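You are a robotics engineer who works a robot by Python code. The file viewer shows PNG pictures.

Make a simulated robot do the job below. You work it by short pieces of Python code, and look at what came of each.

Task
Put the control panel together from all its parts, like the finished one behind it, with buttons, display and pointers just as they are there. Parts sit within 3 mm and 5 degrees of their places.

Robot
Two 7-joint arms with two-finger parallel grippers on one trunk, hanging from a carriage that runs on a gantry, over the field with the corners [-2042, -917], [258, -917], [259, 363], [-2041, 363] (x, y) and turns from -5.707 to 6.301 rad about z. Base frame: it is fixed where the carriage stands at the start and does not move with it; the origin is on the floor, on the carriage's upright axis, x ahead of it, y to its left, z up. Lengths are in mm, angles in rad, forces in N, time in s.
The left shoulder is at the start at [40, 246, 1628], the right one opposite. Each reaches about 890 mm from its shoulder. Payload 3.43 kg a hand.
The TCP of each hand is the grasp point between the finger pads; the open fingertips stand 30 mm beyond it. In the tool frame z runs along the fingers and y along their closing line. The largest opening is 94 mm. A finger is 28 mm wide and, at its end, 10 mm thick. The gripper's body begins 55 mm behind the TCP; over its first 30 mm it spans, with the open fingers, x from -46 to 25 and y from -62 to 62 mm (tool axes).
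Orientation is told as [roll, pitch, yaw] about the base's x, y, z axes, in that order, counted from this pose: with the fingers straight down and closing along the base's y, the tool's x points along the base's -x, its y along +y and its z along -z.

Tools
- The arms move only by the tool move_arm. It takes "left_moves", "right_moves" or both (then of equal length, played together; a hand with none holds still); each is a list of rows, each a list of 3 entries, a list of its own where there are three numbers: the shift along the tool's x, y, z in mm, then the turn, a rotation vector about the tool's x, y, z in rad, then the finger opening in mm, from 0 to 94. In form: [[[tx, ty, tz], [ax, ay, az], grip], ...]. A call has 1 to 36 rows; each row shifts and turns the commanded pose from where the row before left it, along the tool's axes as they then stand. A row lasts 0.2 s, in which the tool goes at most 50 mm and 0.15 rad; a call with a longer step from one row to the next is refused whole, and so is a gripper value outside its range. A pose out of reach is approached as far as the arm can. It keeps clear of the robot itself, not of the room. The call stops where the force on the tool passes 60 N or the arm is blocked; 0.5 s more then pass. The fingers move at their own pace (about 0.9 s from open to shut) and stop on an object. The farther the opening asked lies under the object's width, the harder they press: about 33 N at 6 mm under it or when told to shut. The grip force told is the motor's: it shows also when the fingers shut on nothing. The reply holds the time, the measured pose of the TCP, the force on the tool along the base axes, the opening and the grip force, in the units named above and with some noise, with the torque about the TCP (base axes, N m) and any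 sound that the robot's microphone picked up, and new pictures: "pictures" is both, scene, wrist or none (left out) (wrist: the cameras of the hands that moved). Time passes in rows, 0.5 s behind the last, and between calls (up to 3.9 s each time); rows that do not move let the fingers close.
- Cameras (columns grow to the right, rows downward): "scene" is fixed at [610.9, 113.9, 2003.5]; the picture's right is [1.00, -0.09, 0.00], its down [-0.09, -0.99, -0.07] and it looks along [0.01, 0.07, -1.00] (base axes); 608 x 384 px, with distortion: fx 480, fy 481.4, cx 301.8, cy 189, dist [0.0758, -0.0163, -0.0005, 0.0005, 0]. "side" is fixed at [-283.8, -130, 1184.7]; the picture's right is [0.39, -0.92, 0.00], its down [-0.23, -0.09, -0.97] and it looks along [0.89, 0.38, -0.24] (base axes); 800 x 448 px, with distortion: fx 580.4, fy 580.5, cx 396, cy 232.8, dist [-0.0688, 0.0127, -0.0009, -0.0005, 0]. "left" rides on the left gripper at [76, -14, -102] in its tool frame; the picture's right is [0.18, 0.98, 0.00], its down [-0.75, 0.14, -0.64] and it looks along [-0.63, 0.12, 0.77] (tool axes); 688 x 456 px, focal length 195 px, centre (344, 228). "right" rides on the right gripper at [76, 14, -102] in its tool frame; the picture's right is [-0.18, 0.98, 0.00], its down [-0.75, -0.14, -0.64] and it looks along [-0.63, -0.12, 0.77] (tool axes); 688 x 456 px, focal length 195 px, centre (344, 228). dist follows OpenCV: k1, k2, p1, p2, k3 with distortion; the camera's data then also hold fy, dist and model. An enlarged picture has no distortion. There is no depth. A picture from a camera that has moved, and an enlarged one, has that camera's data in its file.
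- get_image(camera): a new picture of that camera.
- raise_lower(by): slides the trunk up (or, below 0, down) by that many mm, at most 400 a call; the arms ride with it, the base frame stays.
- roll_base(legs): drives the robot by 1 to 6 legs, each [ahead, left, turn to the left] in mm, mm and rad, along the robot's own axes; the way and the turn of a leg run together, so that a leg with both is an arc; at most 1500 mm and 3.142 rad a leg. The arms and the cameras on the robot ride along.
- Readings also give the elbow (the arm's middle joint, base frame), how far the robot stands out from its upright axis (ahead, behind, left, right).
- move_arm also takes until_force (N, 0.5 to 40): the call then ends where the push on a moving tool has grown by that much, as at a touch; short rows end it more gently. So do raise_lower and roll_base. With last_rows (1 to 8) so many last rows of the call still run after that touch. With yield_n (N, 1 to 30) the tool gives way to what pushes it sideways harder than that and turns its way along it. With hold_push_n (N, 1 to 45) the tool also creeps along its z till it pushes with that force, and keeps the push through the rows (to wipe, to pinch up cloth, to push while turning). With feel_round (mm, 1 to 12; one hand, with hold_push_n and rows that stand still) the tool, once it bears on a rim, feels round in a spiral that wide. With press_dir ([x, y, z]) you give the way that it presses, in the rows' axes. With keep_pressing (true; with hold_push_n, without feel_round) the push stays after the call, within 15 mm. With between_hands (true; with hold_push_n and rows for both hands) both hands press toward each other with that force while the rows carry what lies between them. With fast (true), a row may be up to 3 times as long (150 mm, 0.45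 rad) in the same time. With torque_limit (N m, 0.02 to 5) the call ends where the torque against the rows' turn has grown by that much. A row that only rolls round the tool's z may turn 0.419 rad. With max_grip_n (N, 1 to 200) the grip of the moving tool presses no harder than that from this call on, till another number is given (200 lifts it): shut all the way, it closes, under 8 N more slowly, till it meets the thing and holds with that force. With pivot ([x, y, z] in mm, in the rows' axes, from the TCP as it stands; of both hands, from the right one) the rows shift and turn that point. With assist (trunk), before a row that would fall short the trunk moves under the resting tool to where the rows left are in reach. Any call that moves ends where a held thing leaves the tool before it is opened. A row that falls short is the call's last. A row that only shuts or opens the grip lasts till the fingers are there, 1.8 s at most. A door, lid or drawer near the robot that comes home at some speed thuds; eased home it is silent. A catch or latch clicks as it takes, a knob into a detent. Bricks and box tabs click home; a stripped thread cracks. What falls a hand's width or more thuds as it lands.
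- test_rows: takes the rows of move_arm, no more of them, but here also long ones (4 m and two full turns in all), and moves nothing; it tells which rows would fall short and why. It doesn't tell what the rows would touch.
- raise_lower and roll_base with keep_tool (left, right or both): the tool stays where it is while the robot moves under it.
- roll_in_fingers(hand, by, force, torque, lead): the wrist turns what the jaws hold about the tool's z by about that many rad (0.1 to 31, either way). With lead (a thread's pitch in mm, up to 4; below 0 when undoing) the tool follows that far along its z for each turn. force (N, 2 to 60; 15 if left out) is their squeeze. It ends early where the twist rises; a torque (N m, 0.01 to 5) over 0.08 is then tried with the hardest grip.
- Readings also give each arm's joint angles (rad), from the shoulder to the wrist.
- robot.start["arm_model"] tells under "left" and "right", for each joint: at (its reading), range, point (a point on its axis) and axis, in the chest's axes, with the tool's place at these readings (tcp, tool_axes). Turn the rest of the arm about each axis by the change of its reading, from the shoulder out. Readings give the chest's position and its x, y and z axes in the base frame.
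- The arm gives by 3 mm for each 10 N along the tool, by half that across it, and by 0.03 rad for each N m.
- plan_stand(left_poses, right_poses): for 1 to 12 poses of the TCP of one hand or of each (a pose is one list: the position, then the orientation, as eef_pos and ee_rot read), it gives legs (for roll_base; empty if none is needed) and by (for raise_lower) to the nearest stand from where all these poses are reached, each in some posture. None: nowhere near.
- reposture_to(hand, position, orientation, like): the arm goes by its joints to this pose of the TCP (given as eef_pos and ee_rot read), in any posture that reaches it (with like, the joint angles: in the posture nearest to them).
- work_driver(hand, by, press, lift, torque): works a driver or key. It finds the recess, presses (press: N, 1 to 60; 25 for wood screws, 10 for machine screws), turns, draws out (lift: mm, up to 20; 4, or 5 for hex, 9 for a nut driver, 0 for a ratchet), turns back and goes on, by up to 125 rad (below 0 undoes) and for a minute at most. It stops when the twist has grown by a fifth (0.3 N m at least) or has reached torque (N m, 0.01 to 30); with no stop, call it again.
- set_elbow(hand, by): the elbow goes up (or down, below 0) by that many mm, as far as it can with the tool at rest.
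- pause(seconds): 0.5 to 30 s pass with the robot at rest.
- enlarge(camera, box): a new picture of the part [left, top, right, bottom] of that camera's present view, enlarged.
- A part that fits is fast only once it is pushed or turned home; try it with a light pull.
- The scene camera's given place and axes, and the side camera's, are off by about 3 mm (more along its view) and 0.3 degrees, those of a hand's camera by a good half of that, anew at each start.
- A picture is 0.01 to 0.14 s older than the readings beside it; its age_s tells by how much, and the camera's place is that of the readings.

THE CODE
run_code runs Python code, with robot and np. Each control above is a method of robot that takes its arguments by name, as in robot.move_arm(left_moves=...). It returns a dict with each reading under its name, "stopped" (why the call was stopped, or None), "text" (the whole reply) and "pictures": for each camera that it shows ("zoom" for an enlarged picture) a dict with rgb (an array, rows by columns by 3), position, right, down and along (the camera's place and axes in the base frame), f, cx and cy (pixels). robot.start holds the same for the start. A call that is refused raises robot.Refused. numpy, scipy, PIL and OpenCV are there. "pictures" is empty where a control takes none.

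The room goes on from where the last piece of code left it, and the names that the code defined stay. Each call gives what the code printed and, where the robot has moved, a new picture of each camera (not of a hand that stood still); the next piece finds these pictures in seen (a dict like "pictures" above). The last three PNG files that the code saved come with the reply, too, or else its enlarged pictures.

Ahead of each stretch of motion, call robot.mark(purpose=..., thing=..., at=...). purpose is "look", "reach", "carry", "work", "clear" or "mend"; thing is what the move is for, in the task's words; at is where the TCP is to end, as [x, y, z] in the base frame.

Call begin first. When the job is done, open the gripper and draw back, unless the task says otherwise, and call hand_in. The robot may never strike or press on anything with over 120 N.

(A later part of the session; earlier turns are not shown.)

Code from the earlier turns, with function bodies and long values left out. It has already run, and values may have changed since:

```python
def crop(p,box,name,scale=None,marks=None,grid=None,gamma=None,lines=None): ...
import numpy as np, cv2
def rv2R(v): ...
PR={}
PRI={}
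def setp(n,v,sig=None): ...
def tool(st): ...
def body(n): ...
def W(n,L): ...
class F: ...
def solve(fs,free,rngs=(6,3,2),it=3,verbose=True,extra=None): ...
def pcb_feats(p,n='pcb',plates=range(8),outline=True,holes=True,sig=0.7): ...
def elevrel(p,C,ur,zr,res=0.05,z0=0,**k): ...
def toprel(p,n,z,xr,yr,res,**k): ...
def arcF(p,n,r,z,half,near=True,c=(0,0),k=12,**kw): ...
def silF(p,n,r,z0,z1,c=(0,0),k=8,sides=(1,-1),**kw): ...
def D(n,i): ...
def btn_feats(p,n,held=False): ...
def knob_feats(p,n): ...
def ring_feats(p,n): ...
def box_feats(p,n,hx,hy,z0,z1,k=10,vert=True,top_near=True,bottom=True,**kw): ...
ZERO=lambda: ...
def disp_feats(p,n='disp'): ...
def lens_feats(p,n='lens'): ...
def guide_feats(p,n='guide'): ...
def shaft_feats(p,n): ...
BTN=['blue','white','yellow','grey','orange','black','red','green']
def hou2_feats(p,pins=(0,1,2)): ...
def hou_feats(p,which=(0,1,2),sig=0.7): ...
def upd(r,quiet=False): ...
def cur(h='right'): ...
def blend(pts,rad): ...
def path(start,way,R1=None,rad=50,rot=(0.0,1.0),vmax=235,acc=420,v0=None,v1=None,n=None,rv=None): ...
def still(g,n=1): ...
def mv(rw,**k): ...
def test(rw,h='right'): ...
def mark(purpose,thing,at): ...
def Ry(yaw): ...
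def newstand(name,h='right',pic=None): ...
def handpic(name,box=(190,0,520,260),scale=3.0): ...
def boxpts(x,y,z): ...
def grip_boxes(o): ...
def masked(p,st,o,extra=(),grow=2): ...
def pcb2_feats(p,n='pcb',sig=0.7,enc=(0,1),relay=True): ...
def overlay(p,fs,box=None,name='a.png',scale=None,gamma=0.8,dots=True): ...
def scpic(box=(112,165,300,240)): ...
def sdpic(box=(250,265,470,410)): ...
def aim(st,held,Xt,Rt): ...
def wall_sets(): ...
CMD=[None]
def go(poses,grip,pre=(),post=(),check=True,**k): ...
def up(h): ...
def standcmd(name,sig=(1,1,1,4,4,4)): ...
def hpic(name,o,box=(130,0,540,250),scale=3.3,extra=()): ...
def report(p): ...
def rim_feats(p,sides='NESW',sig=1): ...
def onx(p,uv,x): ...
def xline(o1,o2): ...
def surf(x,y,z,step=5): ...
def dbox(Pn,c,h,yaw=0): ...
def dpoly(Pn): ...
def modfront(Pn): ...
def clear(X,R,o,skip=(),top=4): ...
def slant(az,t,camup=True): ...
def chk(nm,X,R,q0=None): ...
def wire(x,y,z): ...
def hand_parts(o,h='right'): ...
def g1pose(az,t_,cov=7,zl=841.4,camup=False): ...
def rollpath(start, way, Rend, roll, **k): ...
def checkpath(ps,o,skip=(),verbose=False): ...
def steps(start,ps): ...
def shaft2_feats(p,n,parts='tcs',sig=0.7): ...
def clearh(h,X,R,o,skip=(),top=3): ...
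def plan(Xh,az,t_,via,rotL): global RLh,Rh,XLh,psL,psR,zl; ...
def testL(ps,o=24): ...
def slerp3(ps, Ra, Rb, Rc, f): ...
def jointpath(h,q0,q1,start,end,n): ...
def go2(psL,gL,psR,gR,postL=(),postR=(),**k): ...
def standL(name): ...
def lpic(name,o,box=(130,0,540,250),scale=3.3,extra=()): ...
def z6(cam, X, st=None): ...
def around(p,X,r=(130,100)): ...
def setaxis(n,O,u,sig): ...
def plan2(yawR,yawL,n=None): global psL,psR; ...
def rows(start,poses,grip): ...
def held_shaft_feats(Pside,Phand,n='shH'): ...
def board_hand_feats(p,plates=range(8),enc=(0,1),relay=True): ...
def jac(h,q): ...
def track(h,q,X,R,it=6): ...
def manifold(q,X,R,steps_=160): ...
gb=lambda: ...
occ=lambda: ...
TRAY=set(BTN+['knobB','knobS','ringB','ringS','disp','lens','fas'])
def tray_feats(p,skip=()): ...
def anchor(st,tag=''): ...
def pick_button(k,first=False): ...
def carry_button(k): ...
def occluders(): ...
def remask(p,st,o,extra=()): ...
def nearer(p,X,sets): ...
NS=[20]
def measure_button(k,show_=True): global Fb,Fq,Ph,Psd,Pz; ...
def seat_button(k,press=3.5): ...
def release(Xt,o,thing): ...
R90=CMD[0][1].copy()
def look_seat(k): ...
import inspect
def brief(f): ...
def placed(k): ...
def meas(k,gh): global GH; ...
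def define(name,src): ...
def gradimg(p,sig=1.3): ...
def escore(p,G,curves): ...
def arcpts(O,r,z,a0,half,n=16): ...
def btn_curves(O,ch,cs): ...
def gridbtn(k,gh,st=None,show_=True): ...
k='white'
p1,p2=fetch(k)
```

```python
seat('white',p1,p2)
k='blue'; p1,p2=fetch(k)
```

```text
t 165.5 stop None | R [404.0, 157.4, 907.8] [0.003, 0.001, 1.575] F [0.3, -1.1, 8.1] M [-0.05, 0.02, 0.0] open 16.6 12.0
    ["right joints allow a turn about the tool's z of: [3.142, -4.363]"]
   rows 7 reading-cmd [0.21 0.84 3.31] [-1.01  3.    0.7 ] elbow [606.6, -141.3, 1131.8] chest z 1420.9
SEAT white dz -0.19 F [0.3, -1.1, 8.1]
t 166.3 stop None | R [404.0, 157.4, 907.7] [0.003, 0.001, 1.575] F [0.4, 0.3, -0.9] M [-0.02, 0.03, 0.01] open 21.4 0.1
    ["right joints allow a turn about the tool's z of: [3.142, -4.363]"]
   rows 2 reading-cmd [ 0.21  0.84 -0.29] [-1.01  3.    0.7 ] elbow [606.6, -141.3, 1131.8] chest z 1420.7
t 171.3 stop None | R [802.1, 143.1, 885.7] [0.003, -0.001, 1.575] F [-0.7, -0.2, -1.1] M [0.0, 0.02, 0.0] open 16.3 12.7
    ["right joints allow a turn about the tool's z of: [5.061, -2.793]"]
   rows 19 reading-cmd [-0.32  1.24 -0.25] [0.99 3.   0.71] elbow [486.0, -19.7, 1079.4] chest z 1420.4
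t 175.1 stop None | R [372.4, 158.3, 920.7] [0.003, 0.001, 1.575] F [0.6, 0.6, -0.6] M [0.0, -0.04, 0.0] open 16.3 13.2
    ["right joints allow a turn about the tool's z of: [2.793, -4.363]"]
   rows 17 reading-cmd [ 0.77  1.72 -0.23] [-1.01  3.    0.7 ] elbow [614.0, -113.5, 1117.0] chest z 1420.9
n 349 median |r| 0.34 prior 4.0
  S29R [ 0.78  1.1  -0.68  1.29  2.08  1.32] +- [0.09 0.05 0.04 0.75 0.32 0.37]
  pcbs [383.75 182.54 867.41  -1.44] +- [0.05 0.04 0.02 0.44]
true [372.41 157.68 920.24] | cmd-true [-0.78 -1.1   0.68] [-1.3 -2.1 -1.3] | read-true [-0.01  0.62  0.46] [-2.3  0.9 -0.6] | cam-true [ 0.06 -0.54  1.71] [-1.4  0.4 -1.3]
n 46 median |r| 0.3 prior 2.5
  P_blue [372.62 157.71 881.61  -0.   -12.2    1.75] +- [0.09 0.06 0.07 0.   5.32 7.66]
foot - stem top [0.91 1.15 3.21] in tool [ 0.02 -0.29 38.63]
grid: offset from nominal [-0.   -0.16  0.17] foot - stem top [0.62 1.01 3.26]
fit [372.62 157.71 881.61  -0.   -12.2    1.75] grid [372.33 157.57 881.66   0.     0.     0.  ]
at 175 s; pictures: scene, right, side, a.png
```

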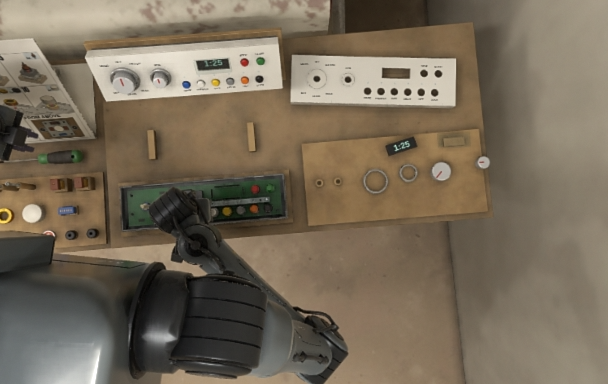

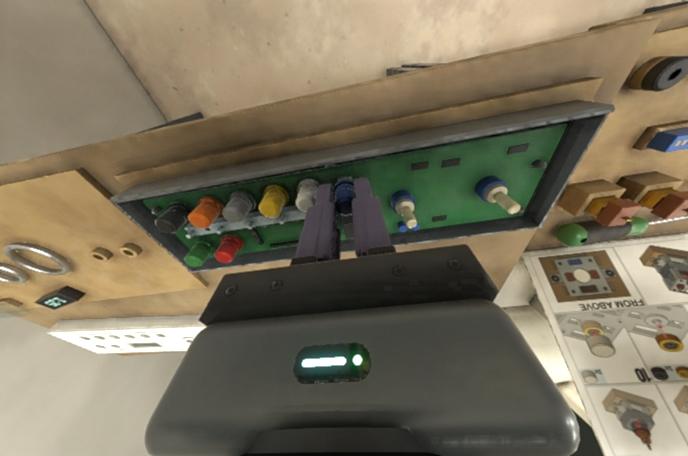

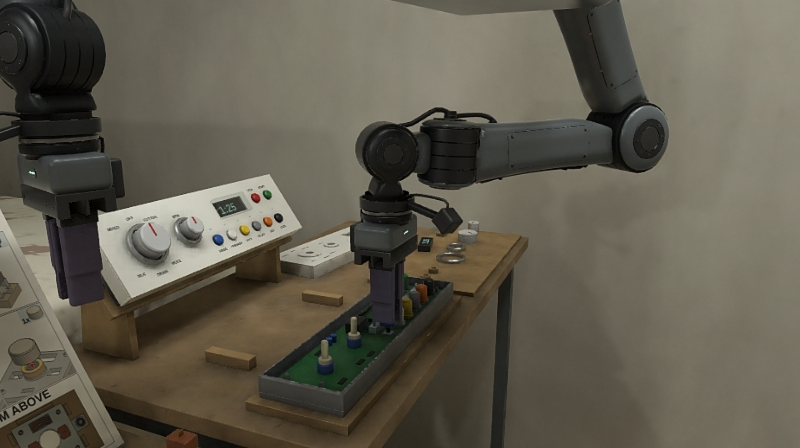

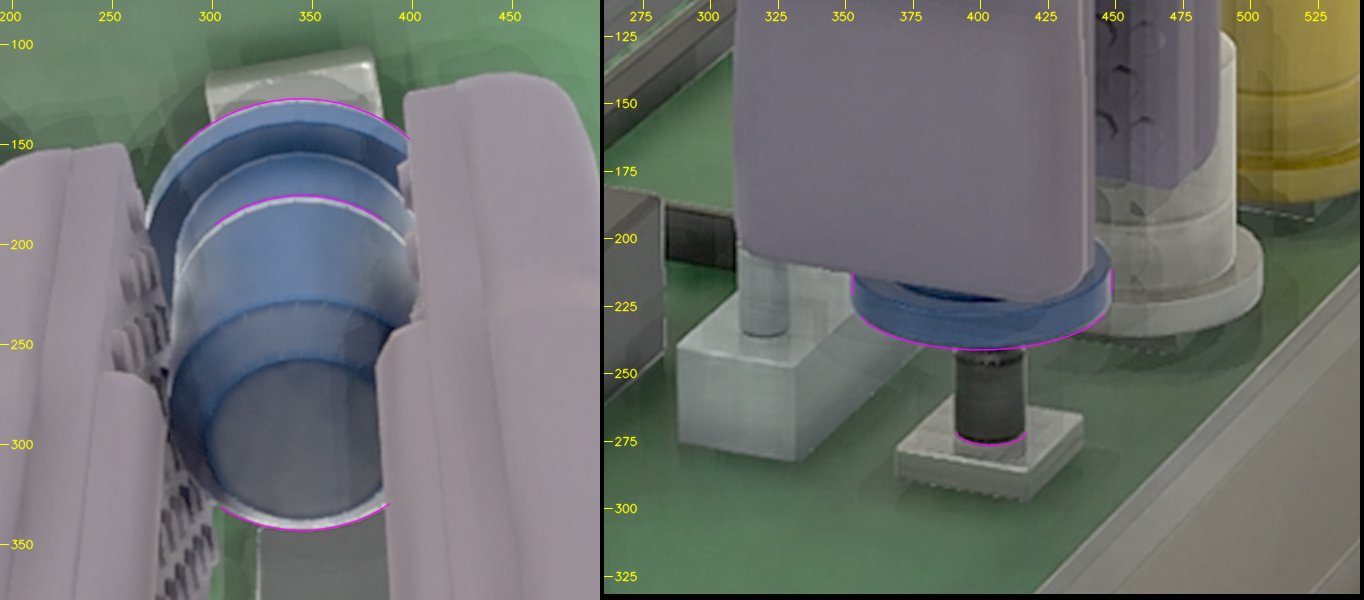

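```python
seat('blue',p1,p2)
for f in ['pcb2_feats','board_hand_feats','disp_feats','box_feats','tray_feats','measure_button']: brief(f)
print({k:v for k,v in PR.items() if k not in BTN and not k.startswith('S')})
```

```text
' k -1 [] + 2 call2 180 16 ('k',) call6 += ->fs jump_backward:to L1 
   k 'disp' compare_op:bool(==) pop_jump_if_false:to L11 fs disp_feats + NULL p call1 += ->fs extended_arg jump_backward:to L1 
   k 'fas' compare_op:bool(==) pop_jump_if_true:to L12 extended_arg jump_backward:to L1 fs fas_feats + NULL p False False False ('dots', 'window', 'holes') call4 += ->fs extended_arg jump_backward:to L1 
   end_for pop_top 
   fs return_value
== measure_button (k, show_=True)

   NS 0 copy copy [] 1 += swap swap -> 'S%dR' NS 0 [] % ->st BTN index + NULL|self k call1 ->i 
   hpic + NULL st 16 (130, 90, 560, 270) 3.3 ('box', 'scale') call4 ->Ph tool + NULL st call1 unpack_sequence ->X, R X, R None None build_slice 2 build_tuple [] GH * + ->O 
   np vstack + NULL|self circ + NULL O 12.5 12 call3 circ + NULL O up + NULL 24 call1 + 11 12 call3 build_list call1 build_list ->held 
   remask + NULL Ph st 16 occluders + NULL call0 held + call4 ->Pq z6 + NULL 'side' O call2 ->Psd remask + NULL Psd st 16 occluders + NULL call0 held + wall_sets + NULL call0 None 2 binary_slice + call4 ->Pq2 
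   range + NULL 8 call1 get_iter j swap build_list swap get_iter for_iter:to L3 ->j BTN j [] PLACED contains_op pop_jump_if_true:to L2 jump_backward:to L1 j list_append jump_backward:to L1 end_for pop_top ->pl ->j 
   board_hand_feats + NULL Pq, pl ('plates',) call2 rim_feats + NULL Pq call1 + guide_feats + NULL remask + NULL Ph st 16 occluders + NULL call0 1 None binary_slice held + call4 'gh' call2 + pcb_feats + NULL Pq2 'pcbs' False pl ('holes', 'plates') call4 + pcb2_feats + NULL Pq2 'pcbs' call2 + ->Fq 
   PR 'pcbs' [] copy + NULL|self call0 np array + NULL|self build_list (0.15, 0.15, 0.02, 1) list_extend call1 build_tuple PRI 'pcbs' -> PR 'gh' [] copy + NULL|self call0 np array + NULL|self build_list (0.2, 0.2, 0.05, 1, 3, 0.5) list_extend call1 build_tuple PRI 'gh' -> 
   solve + NULL Fq st 'pcbs' 'gh' build_list (16, 10, 5, 3, 2) 2 st 'pcbs' build_list ('rngs', 'it', 'verbose') call5 pop_top report + NULL Ph call1 pop_top 
   tool + NULL st call1 unpack_sequence ->X, R X, R None None build_slice 2 build_tuple [] GH * + ->O 'P_' k + ->n setp + NULL n build_list O list_extend 0 list_append 0 list_append 0 list_append build_list (0.3, 2, 0.4, 0.001, 10, 10) list_extend call3 pop_top 
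   masked + NULL z6 + NULL 'right' O up + NULL 8 call1 + st call3 st 16 call3 ->Pz remask + NULL Psd st 16 nearer + NULL Psd O occluders + NULL call0 3 None binary_slice call3 call4 ->Ps 
   arcF + NULL Pz n D + NULL 'bd' 0 call2 0.1 85 20 ('k',) call6 arcF + NULL Pz n D + NULL 'bd' 1 call2 <code object <lambda> at 0x7f3ccf0c4d50, file "<string>", line 42> make_function 50 False ('near',) call6 + arcF + NULL Pz n D + NULL 'bd' 1 call2 D + NULL 'bd' 4 call2 55 2 1.5 2 ('thr', 'rng', 'sig') call8 + ->Fb 
   Fb arcF + NULL Ps, n D + NULL 'bd' 0 call2 0.1 75 20 ('k',) call6 silF + NULL Ps, n D + NULL 'bd' 0 call2 0.6 2.4 3 ('k',) call6 + silF + NULL Ps, n D + NULL 'bd' 1 call2 4.5 7.5 3 ('k',) call6 + += ->Fb 
   solve + NULL Fb n build_list (12, 8, 4, 2) 2 ('rngs', 'it') call4 pop_top 
   body + NULL n call1 0 [] W + NULL 'pcbs' build_list SW i [] list_extend 11 list_append call2 - ->e print + NULL 'foot - stem top' e 'in tool' R T body + NULL n call1 0 [] X - @ call4 pop_top 
   show_ to_bool pop_jump_if_false:to L6 
   overlay + NULL Pz Fb around + NULL Pz O up + NULL 8 call1 + (150, 150) call3 'a.png' 2 0.6 ('scale', 'gamma') call6 pop_top overlay + NULL Ps Fb Fq get_iter f swap build_list swap get_iter for_iter:to L5 ->f, f list_append jump_backward:to L4 end_for pop_top swap ->f + around + NULL Ps, O (140, 110) call3 'b.png' 2.7 0.6 ('scale', 'gamma') call6 pop_top 
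   np array + NULL|self Image open + NULL|self 'a.png' call1 call1 np array + NULL|self Image open + NULL|self 'b.png' call1 call1 ->b ->a os remove + NULL|self 'b.png' call1 pop_top show + NULL 'a.png' a b call3 pop_top 
   anchor + NULL st, k call2 pop_top e return_value 
   swap pop_top 
   swap ->j reraise 
   swap pop_top 
   swap ->f reraise
{'scene': array([-1.81, -1.18, -3.75,  2.07, -0.82, -6.31]), 'side': array([-1.96, -2.06, -0.29,  0.05,  3.03,  2.96]), 'right': array([ 3.6 , -0.58, -2.57, -2.12, -1.34,  1.39]), 'left': array([-0.53, -1.46,  0.08,  0.6 ,  0.58,  0.5 ]), 'g': array([ 24.32, -64.09,  39.5 ,  21.67,  25.54,   6.54, -89.13,  13.61,  47.95,  30.15]), 'p_fasBL': array([604.64, 406.89, 864.7 ]), 'p_fasBR': array([994.41, 363.38, 866.67]), 'p_fasTL': array([617.5 , 519.89, 864.88]), 'p_fasTR': array([1007.9 ,  477.08,  865.02]), 'p_green': array([659.81, 170.46, 870.5 ]), 'p_hbaseBL': array([178.82, 118.55, 850.21]), 'p_hbaseBR': array([587.93, 118.49, 851.02]), 'p_holeBR': array([553.14, 299.88, 858.16]), 'p_knobB': array([947.06, 210.65, 869.93]), 'p_knobS': array([1047.3 ,  223.35,  869.18]), 'p_mBL': array([195.49, 418.77, 941.17]), 'p_mBR': array([589.85, 419.13, 941.76]), 'p_mTR': array([ 589.95,  484.64, 1034.33]), 'p_padMB': array([383.21, 146.57, 866.09]), 'p_padMT': array([383.22, 216.23, 865.15]), 'p_padTR': array([552.95, 214.07, 864.96]), 'p_pcbBL': array([203.07, 289.21, 857.42]), 'p_pcbBR': array([562.89, 290.43, 857.11]), 'p_pcbTL': array([203.22, 373.39, 857.78]), 'p_pcbTR': array([562.42, 373.82, 858.17]), 'p_red': array([860.75, 148.75, 871.79]), 'p_rinse': array([791.11, 416.66, 865.62]), 'p_sh1': array([551.16, 400.51, 876.69]), 'p_sh2': array([611.45, 106.44, 876.75]), 'p_spin': array([746.18, 448.03, 868.25]), 'p_trayBR': array([1051.97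,  107.98,  847.64]), 'pcb': array([383.22, 332.25, 857.32,  -0.11]), 'pd': array([180.02,  41.94,   1.6 ,   3.6 ,   5.89,   2.83]), 'fas': array([ 807.09,  442.34,  864.4 , -111.35]), 'fd': array([197.21,  57.05,  24.  ,   9.09,  33.81,  12.88,   2.05]), 'mod': array([393.31, 452.28, 987.54,  -0.45, 959.13,   0.94]), 'hou': array([383.19, 182.23, 865.34,   0.02]), 'hd': array([  5.72,  33.96,  31.99, -36.18]), 'bd': array([10.64,  8.39,  5.62, 24.24,  9.12]), 'kdB': array([21.81, 22.18,  1.78, 19.5 ]), 'kdS': array([13.79, 22.18,  1.72, 11.5 ]), 'knobB': array([ 948.83,  210.71,  847.24, 2367.2 ]), 'knobS': array([1049.48,  223.55,  847.25, 1529.81]), 'rdB': array([29.36, 24.79,  7.14]), 'rdS': array([21.37, 16.65,  7.14]), 'ringB': array([793.26, 200.48, 847.26,   0.  ]), 'ringS': array([873.41, 214.35, 847.28,  -0.  ]), 'dd': array([35.04, 13.02, 13.39]), 'disp': array([862.25, 279.51, 847.8 , 229.13]), 'ld': array([37.89, 16.65,  6.85]), 'lens': array([986.48, 283.3 , 859.21, -58.35]), 'gd': array([85.98,  5.55,  8.39,  2.57, 16.64]), 'guide': array([ 672.38,  292.62,  847.85, -443.55]), 'sd': array([36.86]), 'sh1': array([551.01, 400.41, 840.62,  -0.  ]), 'sh2': array([611.5 , 106.23, 840.61,  -0.  ]), 'hw': array([192.67,  52.66, -13.82,  14.09, 189.02,  49.02,  -6.  ,   6.5 ]), 'ch': array([-149.93,  -29.94,  -99.95,  -27.97,  -74.96,  -29.96,  -98.01,   30.05]), 'chd': array([7.05, 3.04, 1.36]), 'en': array([ 9.9 , 11.43]), 'rl': array([-16.95,  18.12,  14.93,   9.95,  14.82]), 'pcbh': array([382.66, 182.78, 867.43,  -0.2 ,   0.34,  -0.36]), 'pcbs': array([383.75, 182.54, 867.41,  -1.44]), 'shL': array([  517.44,   447.45,   849.2 ,   594.52, -1733.1 ,     0.  ]), 'shH': array([322.67, 181.43, 886.67,   0.  , -15.86,   4.97]), 'gh': array([451.08, 176.88, 867.95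,   1.72,  -7.95,  -0.93]), 'shP0': array([247.7 , 182.72, 868.66,   0.  ,  -0.65,   2.44]), 'shP1': array([322.6 , 182.75, 868.71,   0.  ,  -1.91,   3.26]), 'P_yellow': array([434.98, 156.35, 870.41,   0.  ,   0.  ,   0.  ]), 'P_green': array([538.88, 202.29, 870.41,   0.  ,   0.  ,   0.  ]), 'P_red': array([505.16, 202.4 , 870.42,   0.  ,   0.  ,   0.  ]), 'P_black': array([531.12, 156.34, 870.43,   0.  ,   0.  ,   0.  ]), 'P_orange': array([499.14, 156.4 , 870.43,   0.  ,   0.  ,   0.  ]), 'P_grey': array([467.38, 156.46, 870.44,   0.  ,   0.  ,   0.  ]), 'P_white': array([403.63, 156.55, 870.43,   0.  ,   0.  ,   0.  ]), 'P_blue': array([371.71, 156.56, 870.41,   0.  ,   0.  ,   0.  ])}
at 178 s; pictures: scene, right, side
```

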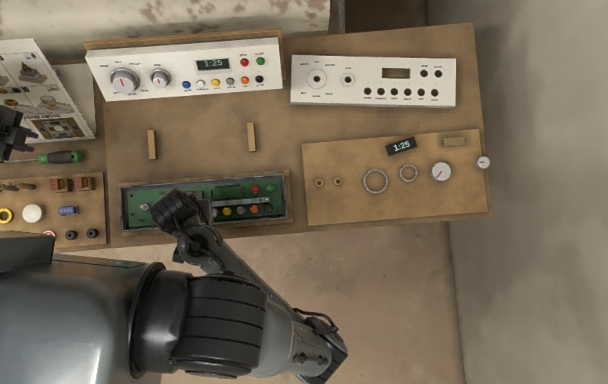

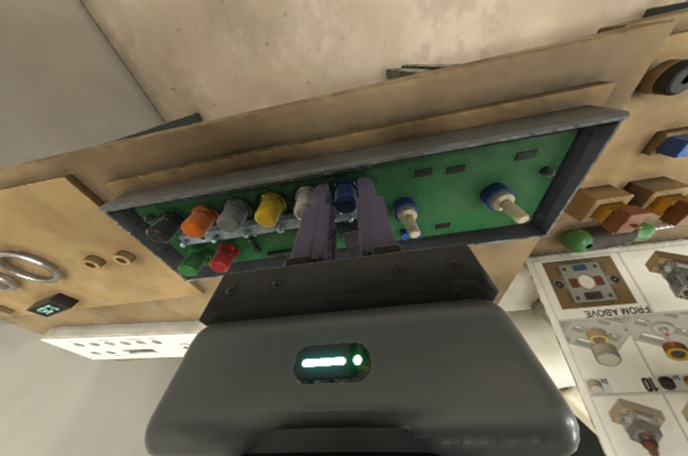

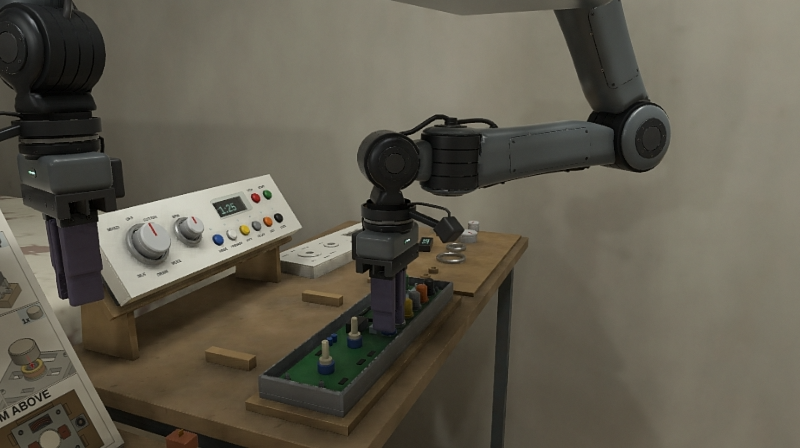

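```python
Rd=rv2R(np.array([0,0,PR['disp'][3]/1000]))@R90
Gd=np.array([*PR['disp'][:2],847.35+6.0+31]); X=CMD[0][0]
mark('reach','display',Gd)
ps=path(CMD[0],[X+up(46),Gd+up(60),Gd+up(12)],Rd,rad=[22,28],rot=(35,25),v0=(8,70),v1=(10,60))
g=[21 if (p[0][2]<X[2]+28 and i<6) else 82 for i,p in enumerate(ps)]
print(len(ps),g)
r=go(ps,g)
NS[0]+=1; st='S%dR'%NS[0]
Ph=hpic(st,82,box=(130,60,560,270),scale=3.0)
Psd=remask(z6('side',W('disp',[0,0,7])),st,82,[]) 
Fq=tray_feats(Ph)+disp_feats(Psd)
PRI['disp']=(PR['disp'].copy(),np.array([0.5,0.5,0.3,8]))
solve(Fq,[st,'disp'],(16,10,5,3,2),2); report(Ph)
overlay(Ph,Fq,None,'a.png',scale=2,gamma=0.6); overlay(Psd,Fq,None,'b.png',scale=1.6,gamma=0.6)
```

```text
18 [21, 82, 82, 82, 82, 82, 82, 82, 82, 82, 82, 82, 82, 82, 82, 82, 82, 82]
t 182.4 stop None | R [861.5, 279.3, 897.7] [0.002, -0.004, 1.8] F [0.7, 0.2, -0.7] M [0.0, 0.01, 0.02] open 82.2 0.2
    ["right joints allow a turn about the tool's z of: [5.411, -3.142]"]
   rows 18 reading-cmd [-0.75 -0.21  1.35] [ 3.44  2.86 -3.42] elbow [575.7, 59.0, 1094.2] chest z 1420.8
n 169 median |r| 0.5 prior 5.6
  S30R [-0.39 -0.27  0.72  1.12  1.91 -5.55] +- [0.06 0.04 0.05 0.69 0.54 0.39]
  disp [861.6  279.32 847.97 228.1 ] +- [0.06 0.06 0.08 1.82]
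true [861.87 279.24 897.07] | cmd-true [ 0.39  0.27 -0.72] [-1.1 -1.9  5.5] | read-true [-0.37  0.06  0.63] [2.3 0.9 2.1] | cam-true [ 0.19  0.03 -0.42] [0.6 3.1 2.1]
at 182 s; pictures: scene, right, side, b.png
```

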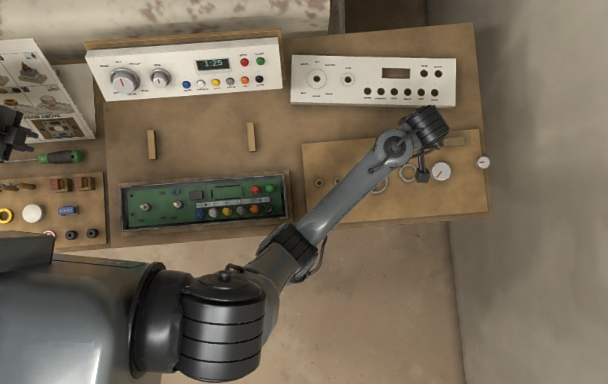

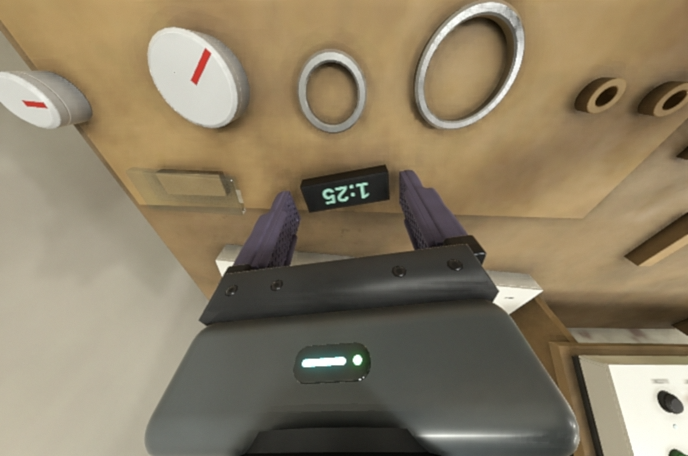

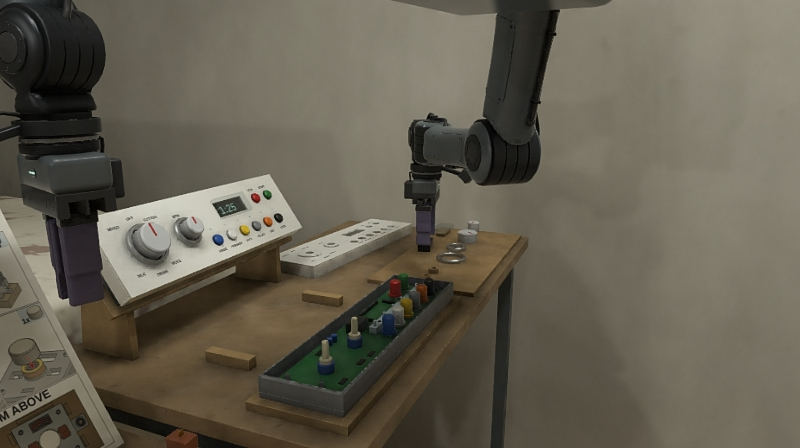

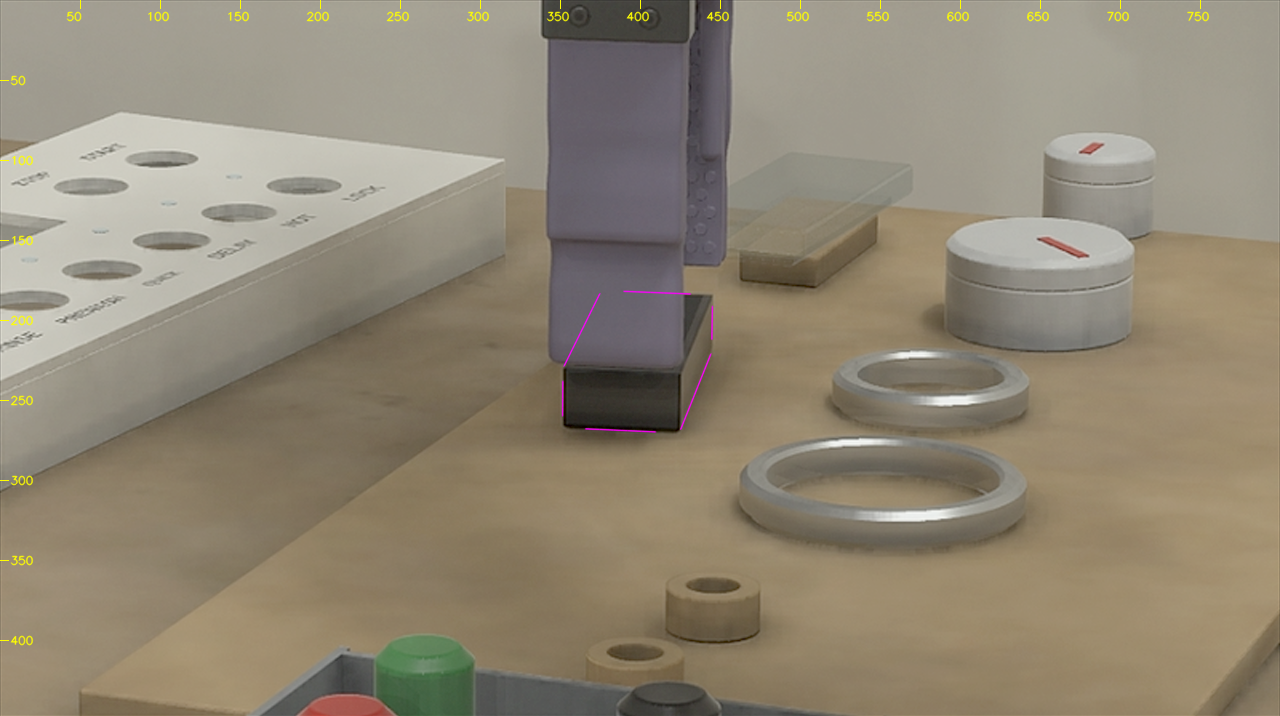

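```python
overlay(Ph,Fq,None,'h1.png',scale=1.0,gamma=0.6)
q=z6('side',W('pcbs',[20,-5,10])); crop(q,[0,0,800,448],'s1.png',scale=1.6,gamma=0.7)
q=z6('scene',W('pcbs',[70,0,10])); crop(q,[0,0,608,384],'c1.png',scale=2,gamma=0.7)
```

```text
at 182 s; pictures: h1.png, s1.png, c1.png
```

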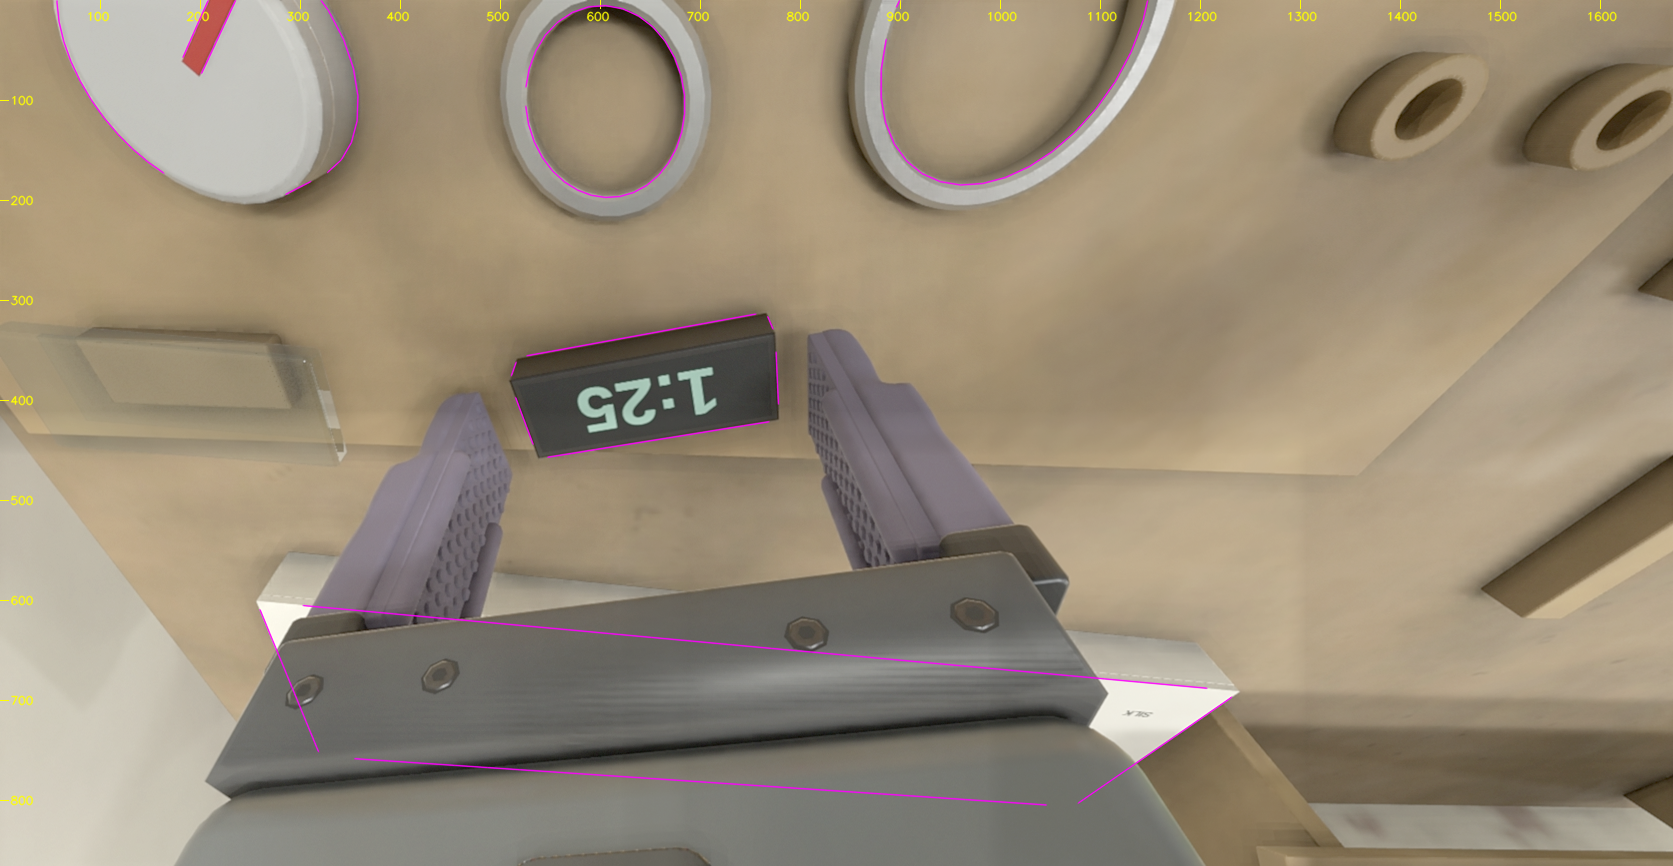

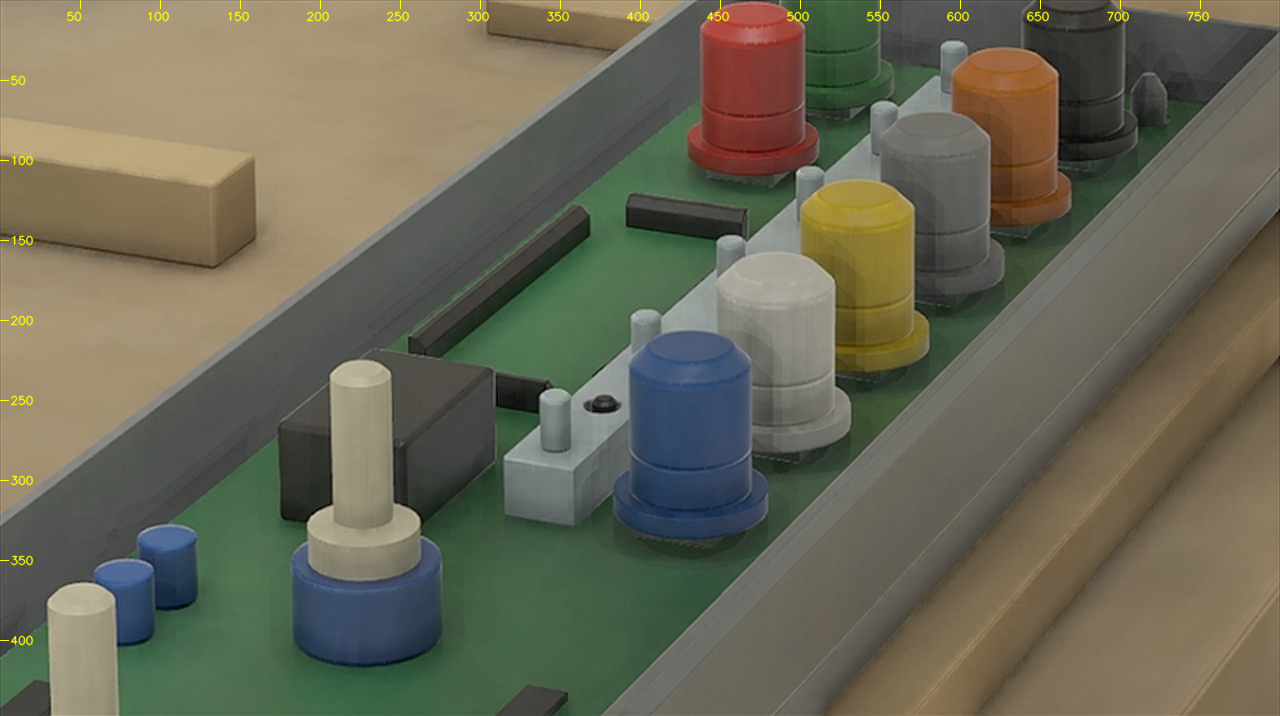

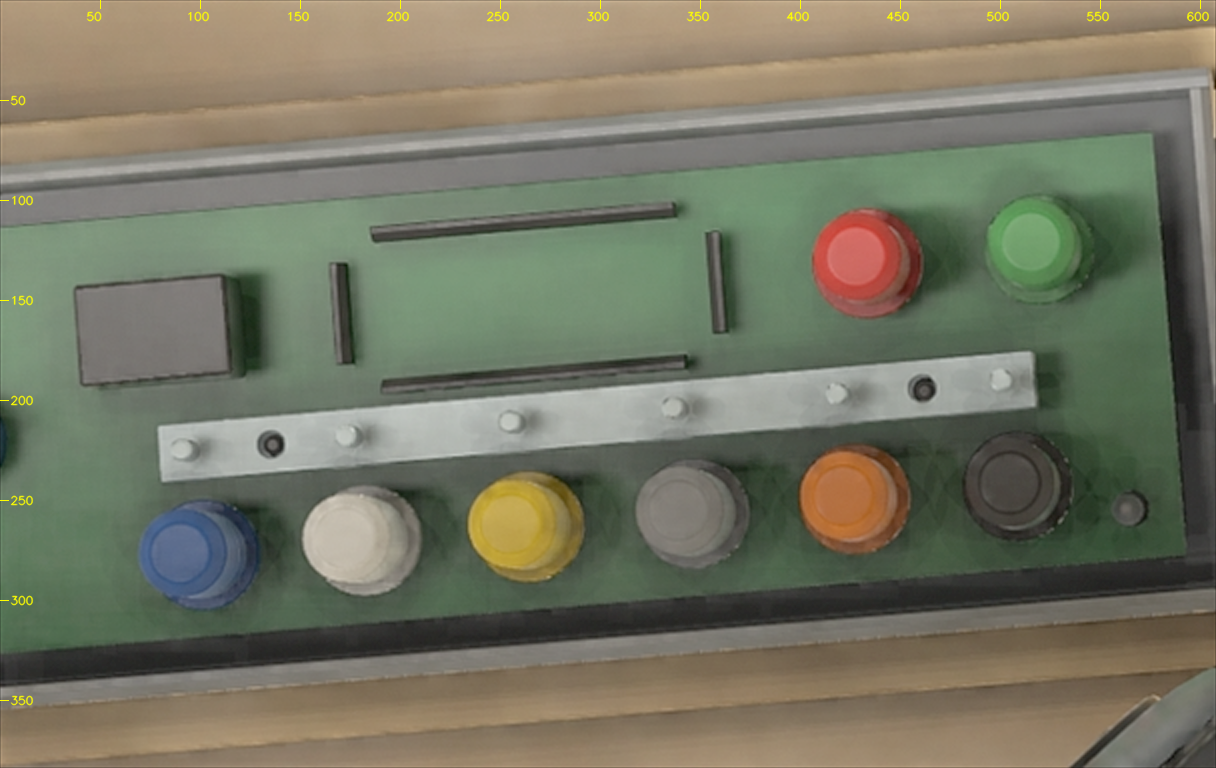

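```python
anchor(st,'disp pick')
Gd=np.array([*PR['disp'][:2],847.35+6.2+31])
r=go(path(CMD[0],[Gd],Rd,vmax=50),82,post=still(0),max_grip_n=14)
print(r['right_opening'],r['right_grasp_force'])
assert 67.5<r['right_opening']<71
TRAY.discard('disp')
DH=6.2+31
Hd=W('pcbs',[55,19,9+DH]); X=CMD[0][0]; mark('carry','display',Hd-up(9))
zt=906.5+DH
ps=path(CMD[0],[[X[0],X[1],zt],[Hd[0],Hd[1],zt+4],Hd],R90,rad=[28,15],rot=(25,50),v0=(6,50),v1=(8,45))
r=go(ps,0)
NS[0]+=1; st='S%dR'%NS[0]
Ph=hpic(st,70,box=(130,90,560,270),scale=3.0)
```

```text
t 184.4 stop None | R [861.4, 278.7, 883.8] [0.002, -0.004, 1.8] F [0.0, 0.9, 0.5] M [-0.04, 0.0, 0.0] open 69.2 12.8
    ["right joints allow a turn about the tool's z of: [6.283, -3.84]"]
   rows 3 reading-cmd [-0.2  -0.62 -0.75] [ 3.44  2.86 -3.42] elbow [574.2, 61.7, 1092.4] chest z 1420.8
69.2 12.8
t 188.2 stop None | R [438.8, 200.9, 911.9] [0.001, -0.001, 1.569] F [0.0, 0.0, -0.4] M [-0.03, 0.03, 0.04] open 69.2 12.6
    ["right joints allow a turn about the tool's z of: [3.316, -3.84]"]
   rows 17 reading-cmd [ 0.03 -0.56 -1.71] [ 1.   1.  -5.3] elbow [579.4, -132.7, 1117.5] chest z 1420.5
at 188 s; pictures: scene, right, side, 603_zoom.png, 604_zoom.png, 605_zoom.png
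```

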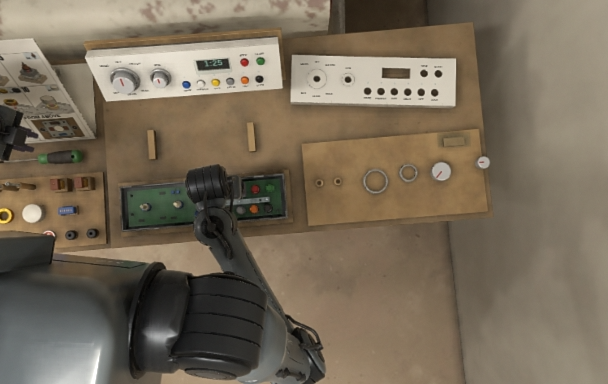

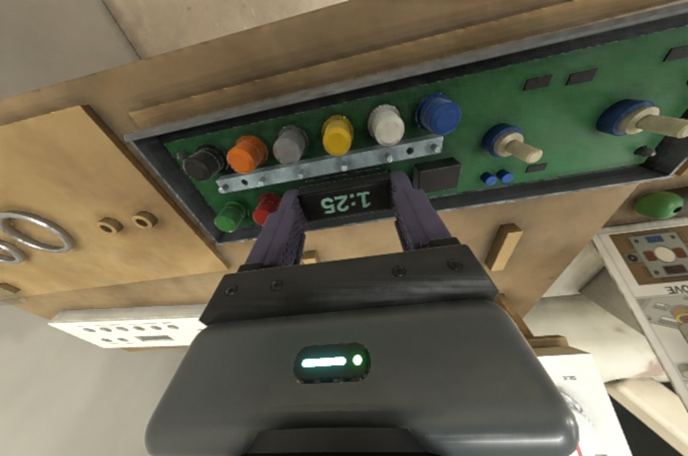

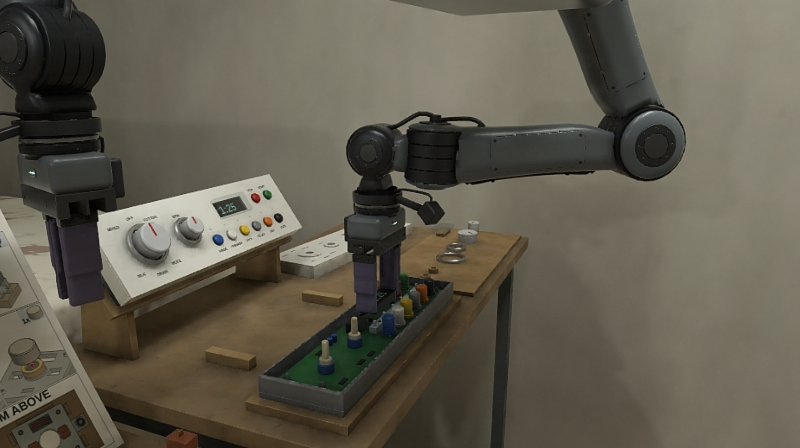

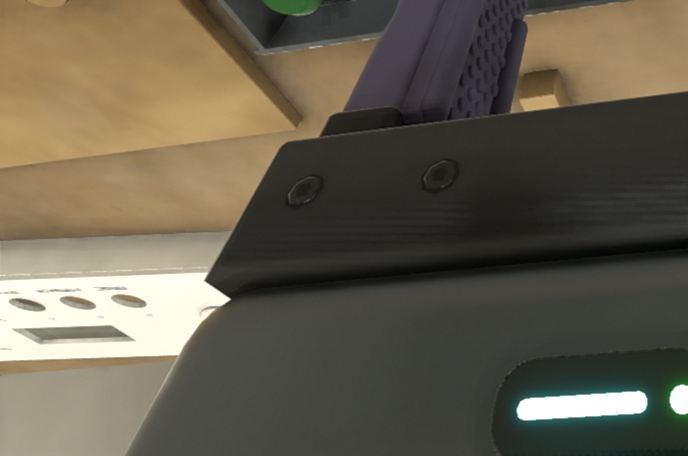

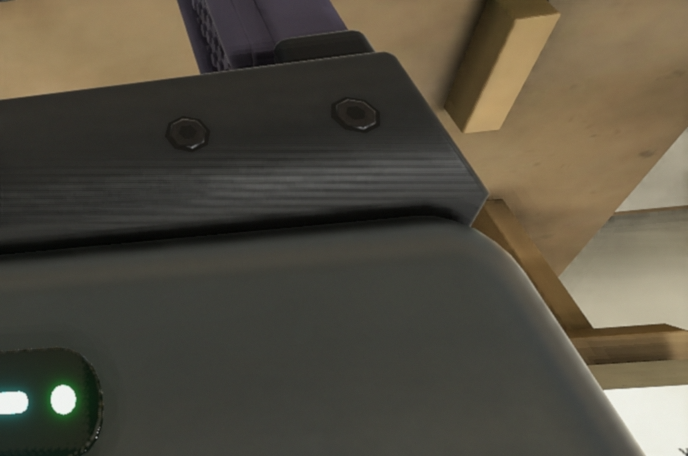

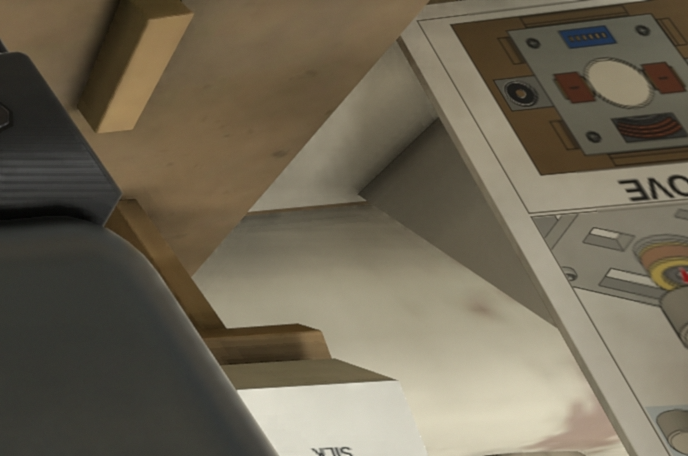

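```python
X,R=tool(st); O=X+R[:,2]*(DH-0.7)
held=[O+boxpts((-36,36),(-14,14),(-0.5,14.5))]
Pq=remask(Ph,st,70,occluders()+held); Psd=z6('side',O); Pq2=remask(Psd,st,70,occluders()+held+wall_sets()[:2])
Fq=board_hand_feats(Pq,plates=[])+rim_feats(Pq)+guide_feats(remask(Ph,st,70,occluders()[1:]+held),'gh')+pcb_feats(Pq2,'pcbs',holes=False,plates=[])+pcb2_feats(Pq2,'pcbs')
PRI['pcbs']=(PR['pcbs'].copy(),np.array([0.2,0.2,0.02,1])); PRI['gh']=(PR['gh'].copy(),np.array([0.2,0.2,0.05,1,3,0.5]))
solve(Fq,[st,'pcbs','gh'],rngs=(16,10,5,3,2),it=2,verbose=[st,'pcbs']); report(Ph)
X,R=tool(st); O=X+R[:,2]*(DH-0.7)
setp('dh',[*O,0,0,0],[0.4,1.5,1,10,15,8])
Pa=remask(Ph,st,69.2,[]); Pb=remask(Psd,st,69.2,nearer(Psd,O,occluders()[1:])+[W('pcbs',boxpts((-32,-2),(8,28.2),(0,15)))])
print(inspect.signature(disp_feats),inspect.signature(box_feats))
Fd=disp_feats(Pa,'dh')+disp_feats(Pb,'dh')
solve(Fd,['dh'],rngs=(8,5,3,2),it=2)
print('disp - pocket',body('dh')[0]-W('pcbs',[55,19,0]),'in tool',R.T@(body('dh')[0]-X))
overlay(Ph,Fd+Fq,around(Ph,O,(400,220)),'h1.png',scale=1.7,gamma=0.55); overlay(Psd,Fd+Fq,around(Psd,O,(200,140)),'s1.png',scale=3,gamma=0.55)
```

```text
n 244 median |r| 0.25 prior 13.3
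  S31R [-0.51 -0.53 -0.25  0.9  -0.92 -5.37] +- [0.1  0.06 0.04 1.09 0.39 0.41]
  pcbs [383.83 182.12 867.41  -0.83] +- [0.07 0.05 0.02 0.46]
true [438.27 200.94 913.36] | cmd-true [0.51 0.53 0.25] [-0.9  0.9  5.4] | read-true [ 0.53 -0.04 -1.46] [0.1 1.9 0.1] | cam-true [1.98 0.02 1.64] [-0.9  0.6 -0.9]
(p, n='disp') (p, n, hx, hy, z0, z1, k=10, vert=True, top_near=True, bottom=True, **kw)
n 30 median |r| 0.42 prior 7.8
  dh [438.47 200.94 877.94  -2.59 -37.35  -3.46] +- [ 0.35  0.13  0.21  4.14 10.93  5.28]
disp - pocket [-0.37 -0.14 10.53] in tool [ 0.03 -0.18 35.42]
at 188 s; pictures: h1.png, s1.png
```

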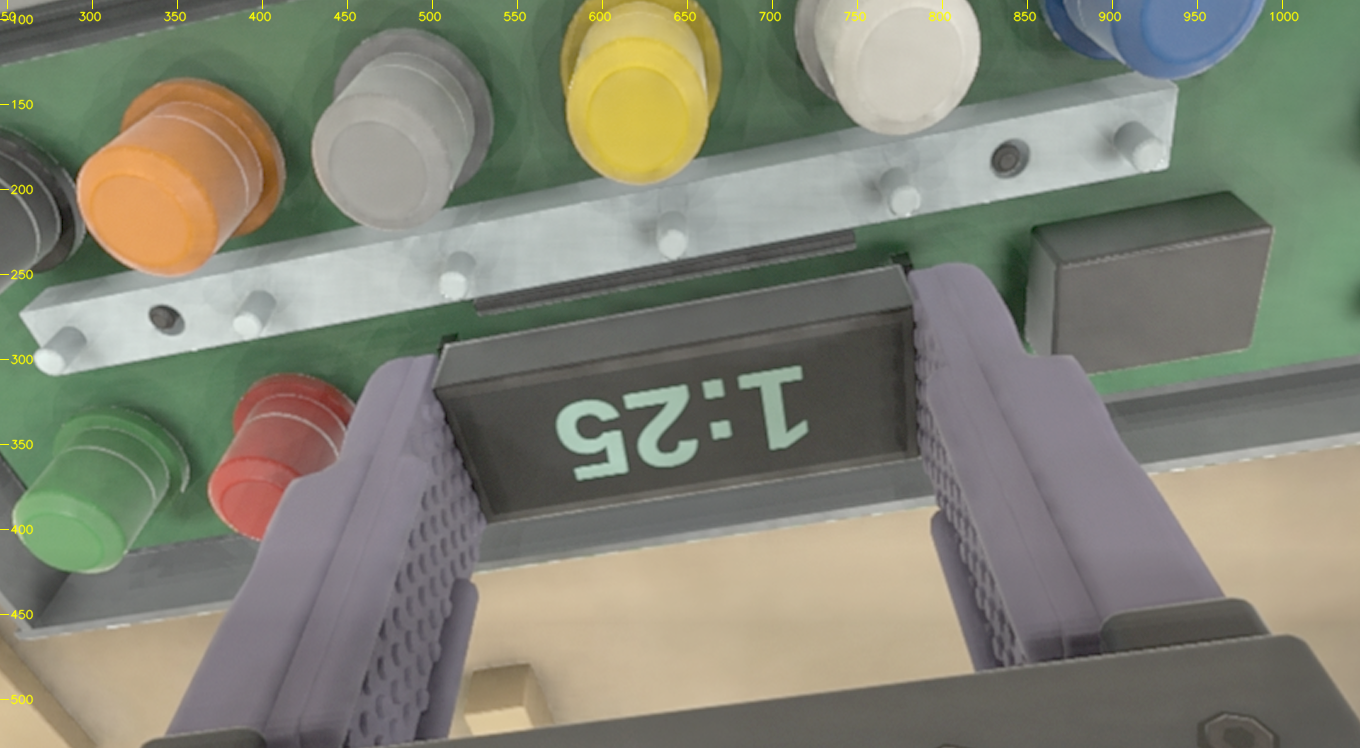

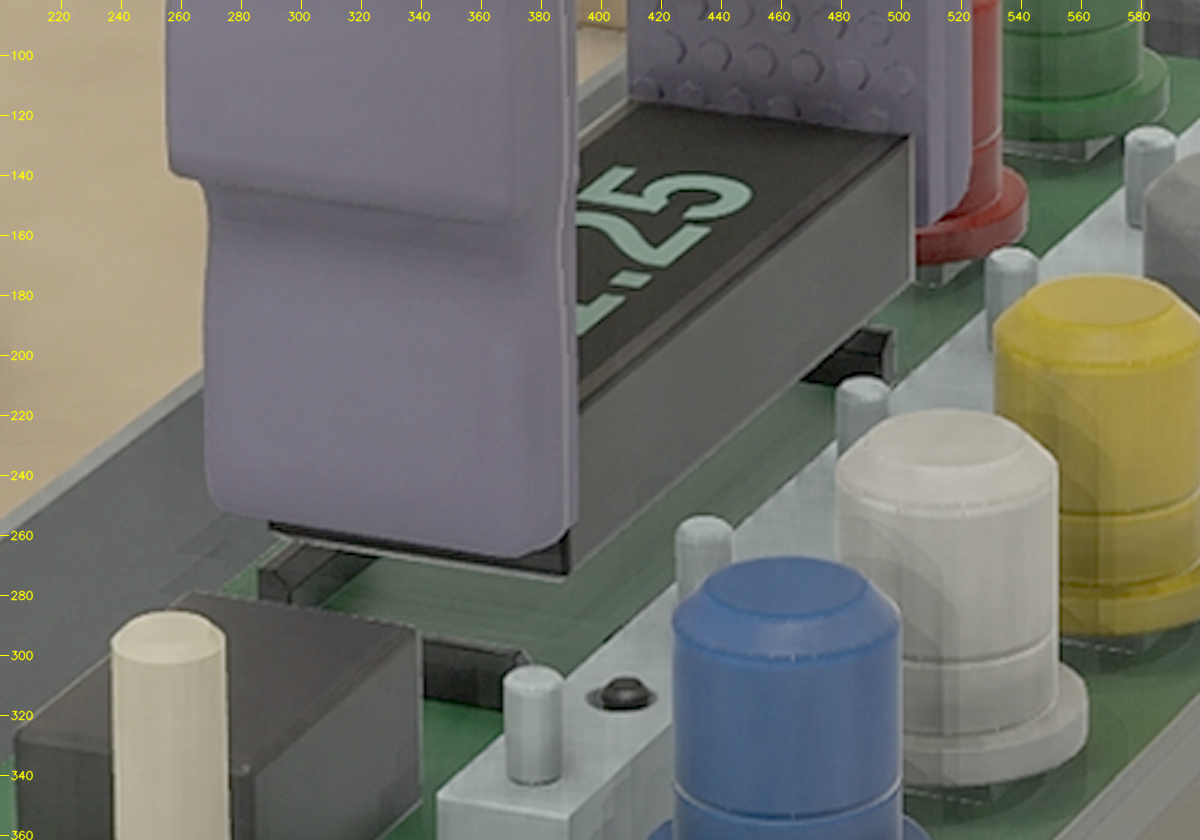

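```python
overlay(Pa,Fd,around(Ph,O,(220,130)),'h1.png',scale=2.8,gamma=0.55); overlay(Pb,Fd,around(Psd,O,(170,120)),'s1.png',scale=3,gamma=0.55)
print(r['right_eef_pos'])
```

```text
[438.8, 200.9, 911.9]
at 188 s; pictures: h1.png, s1.png
```

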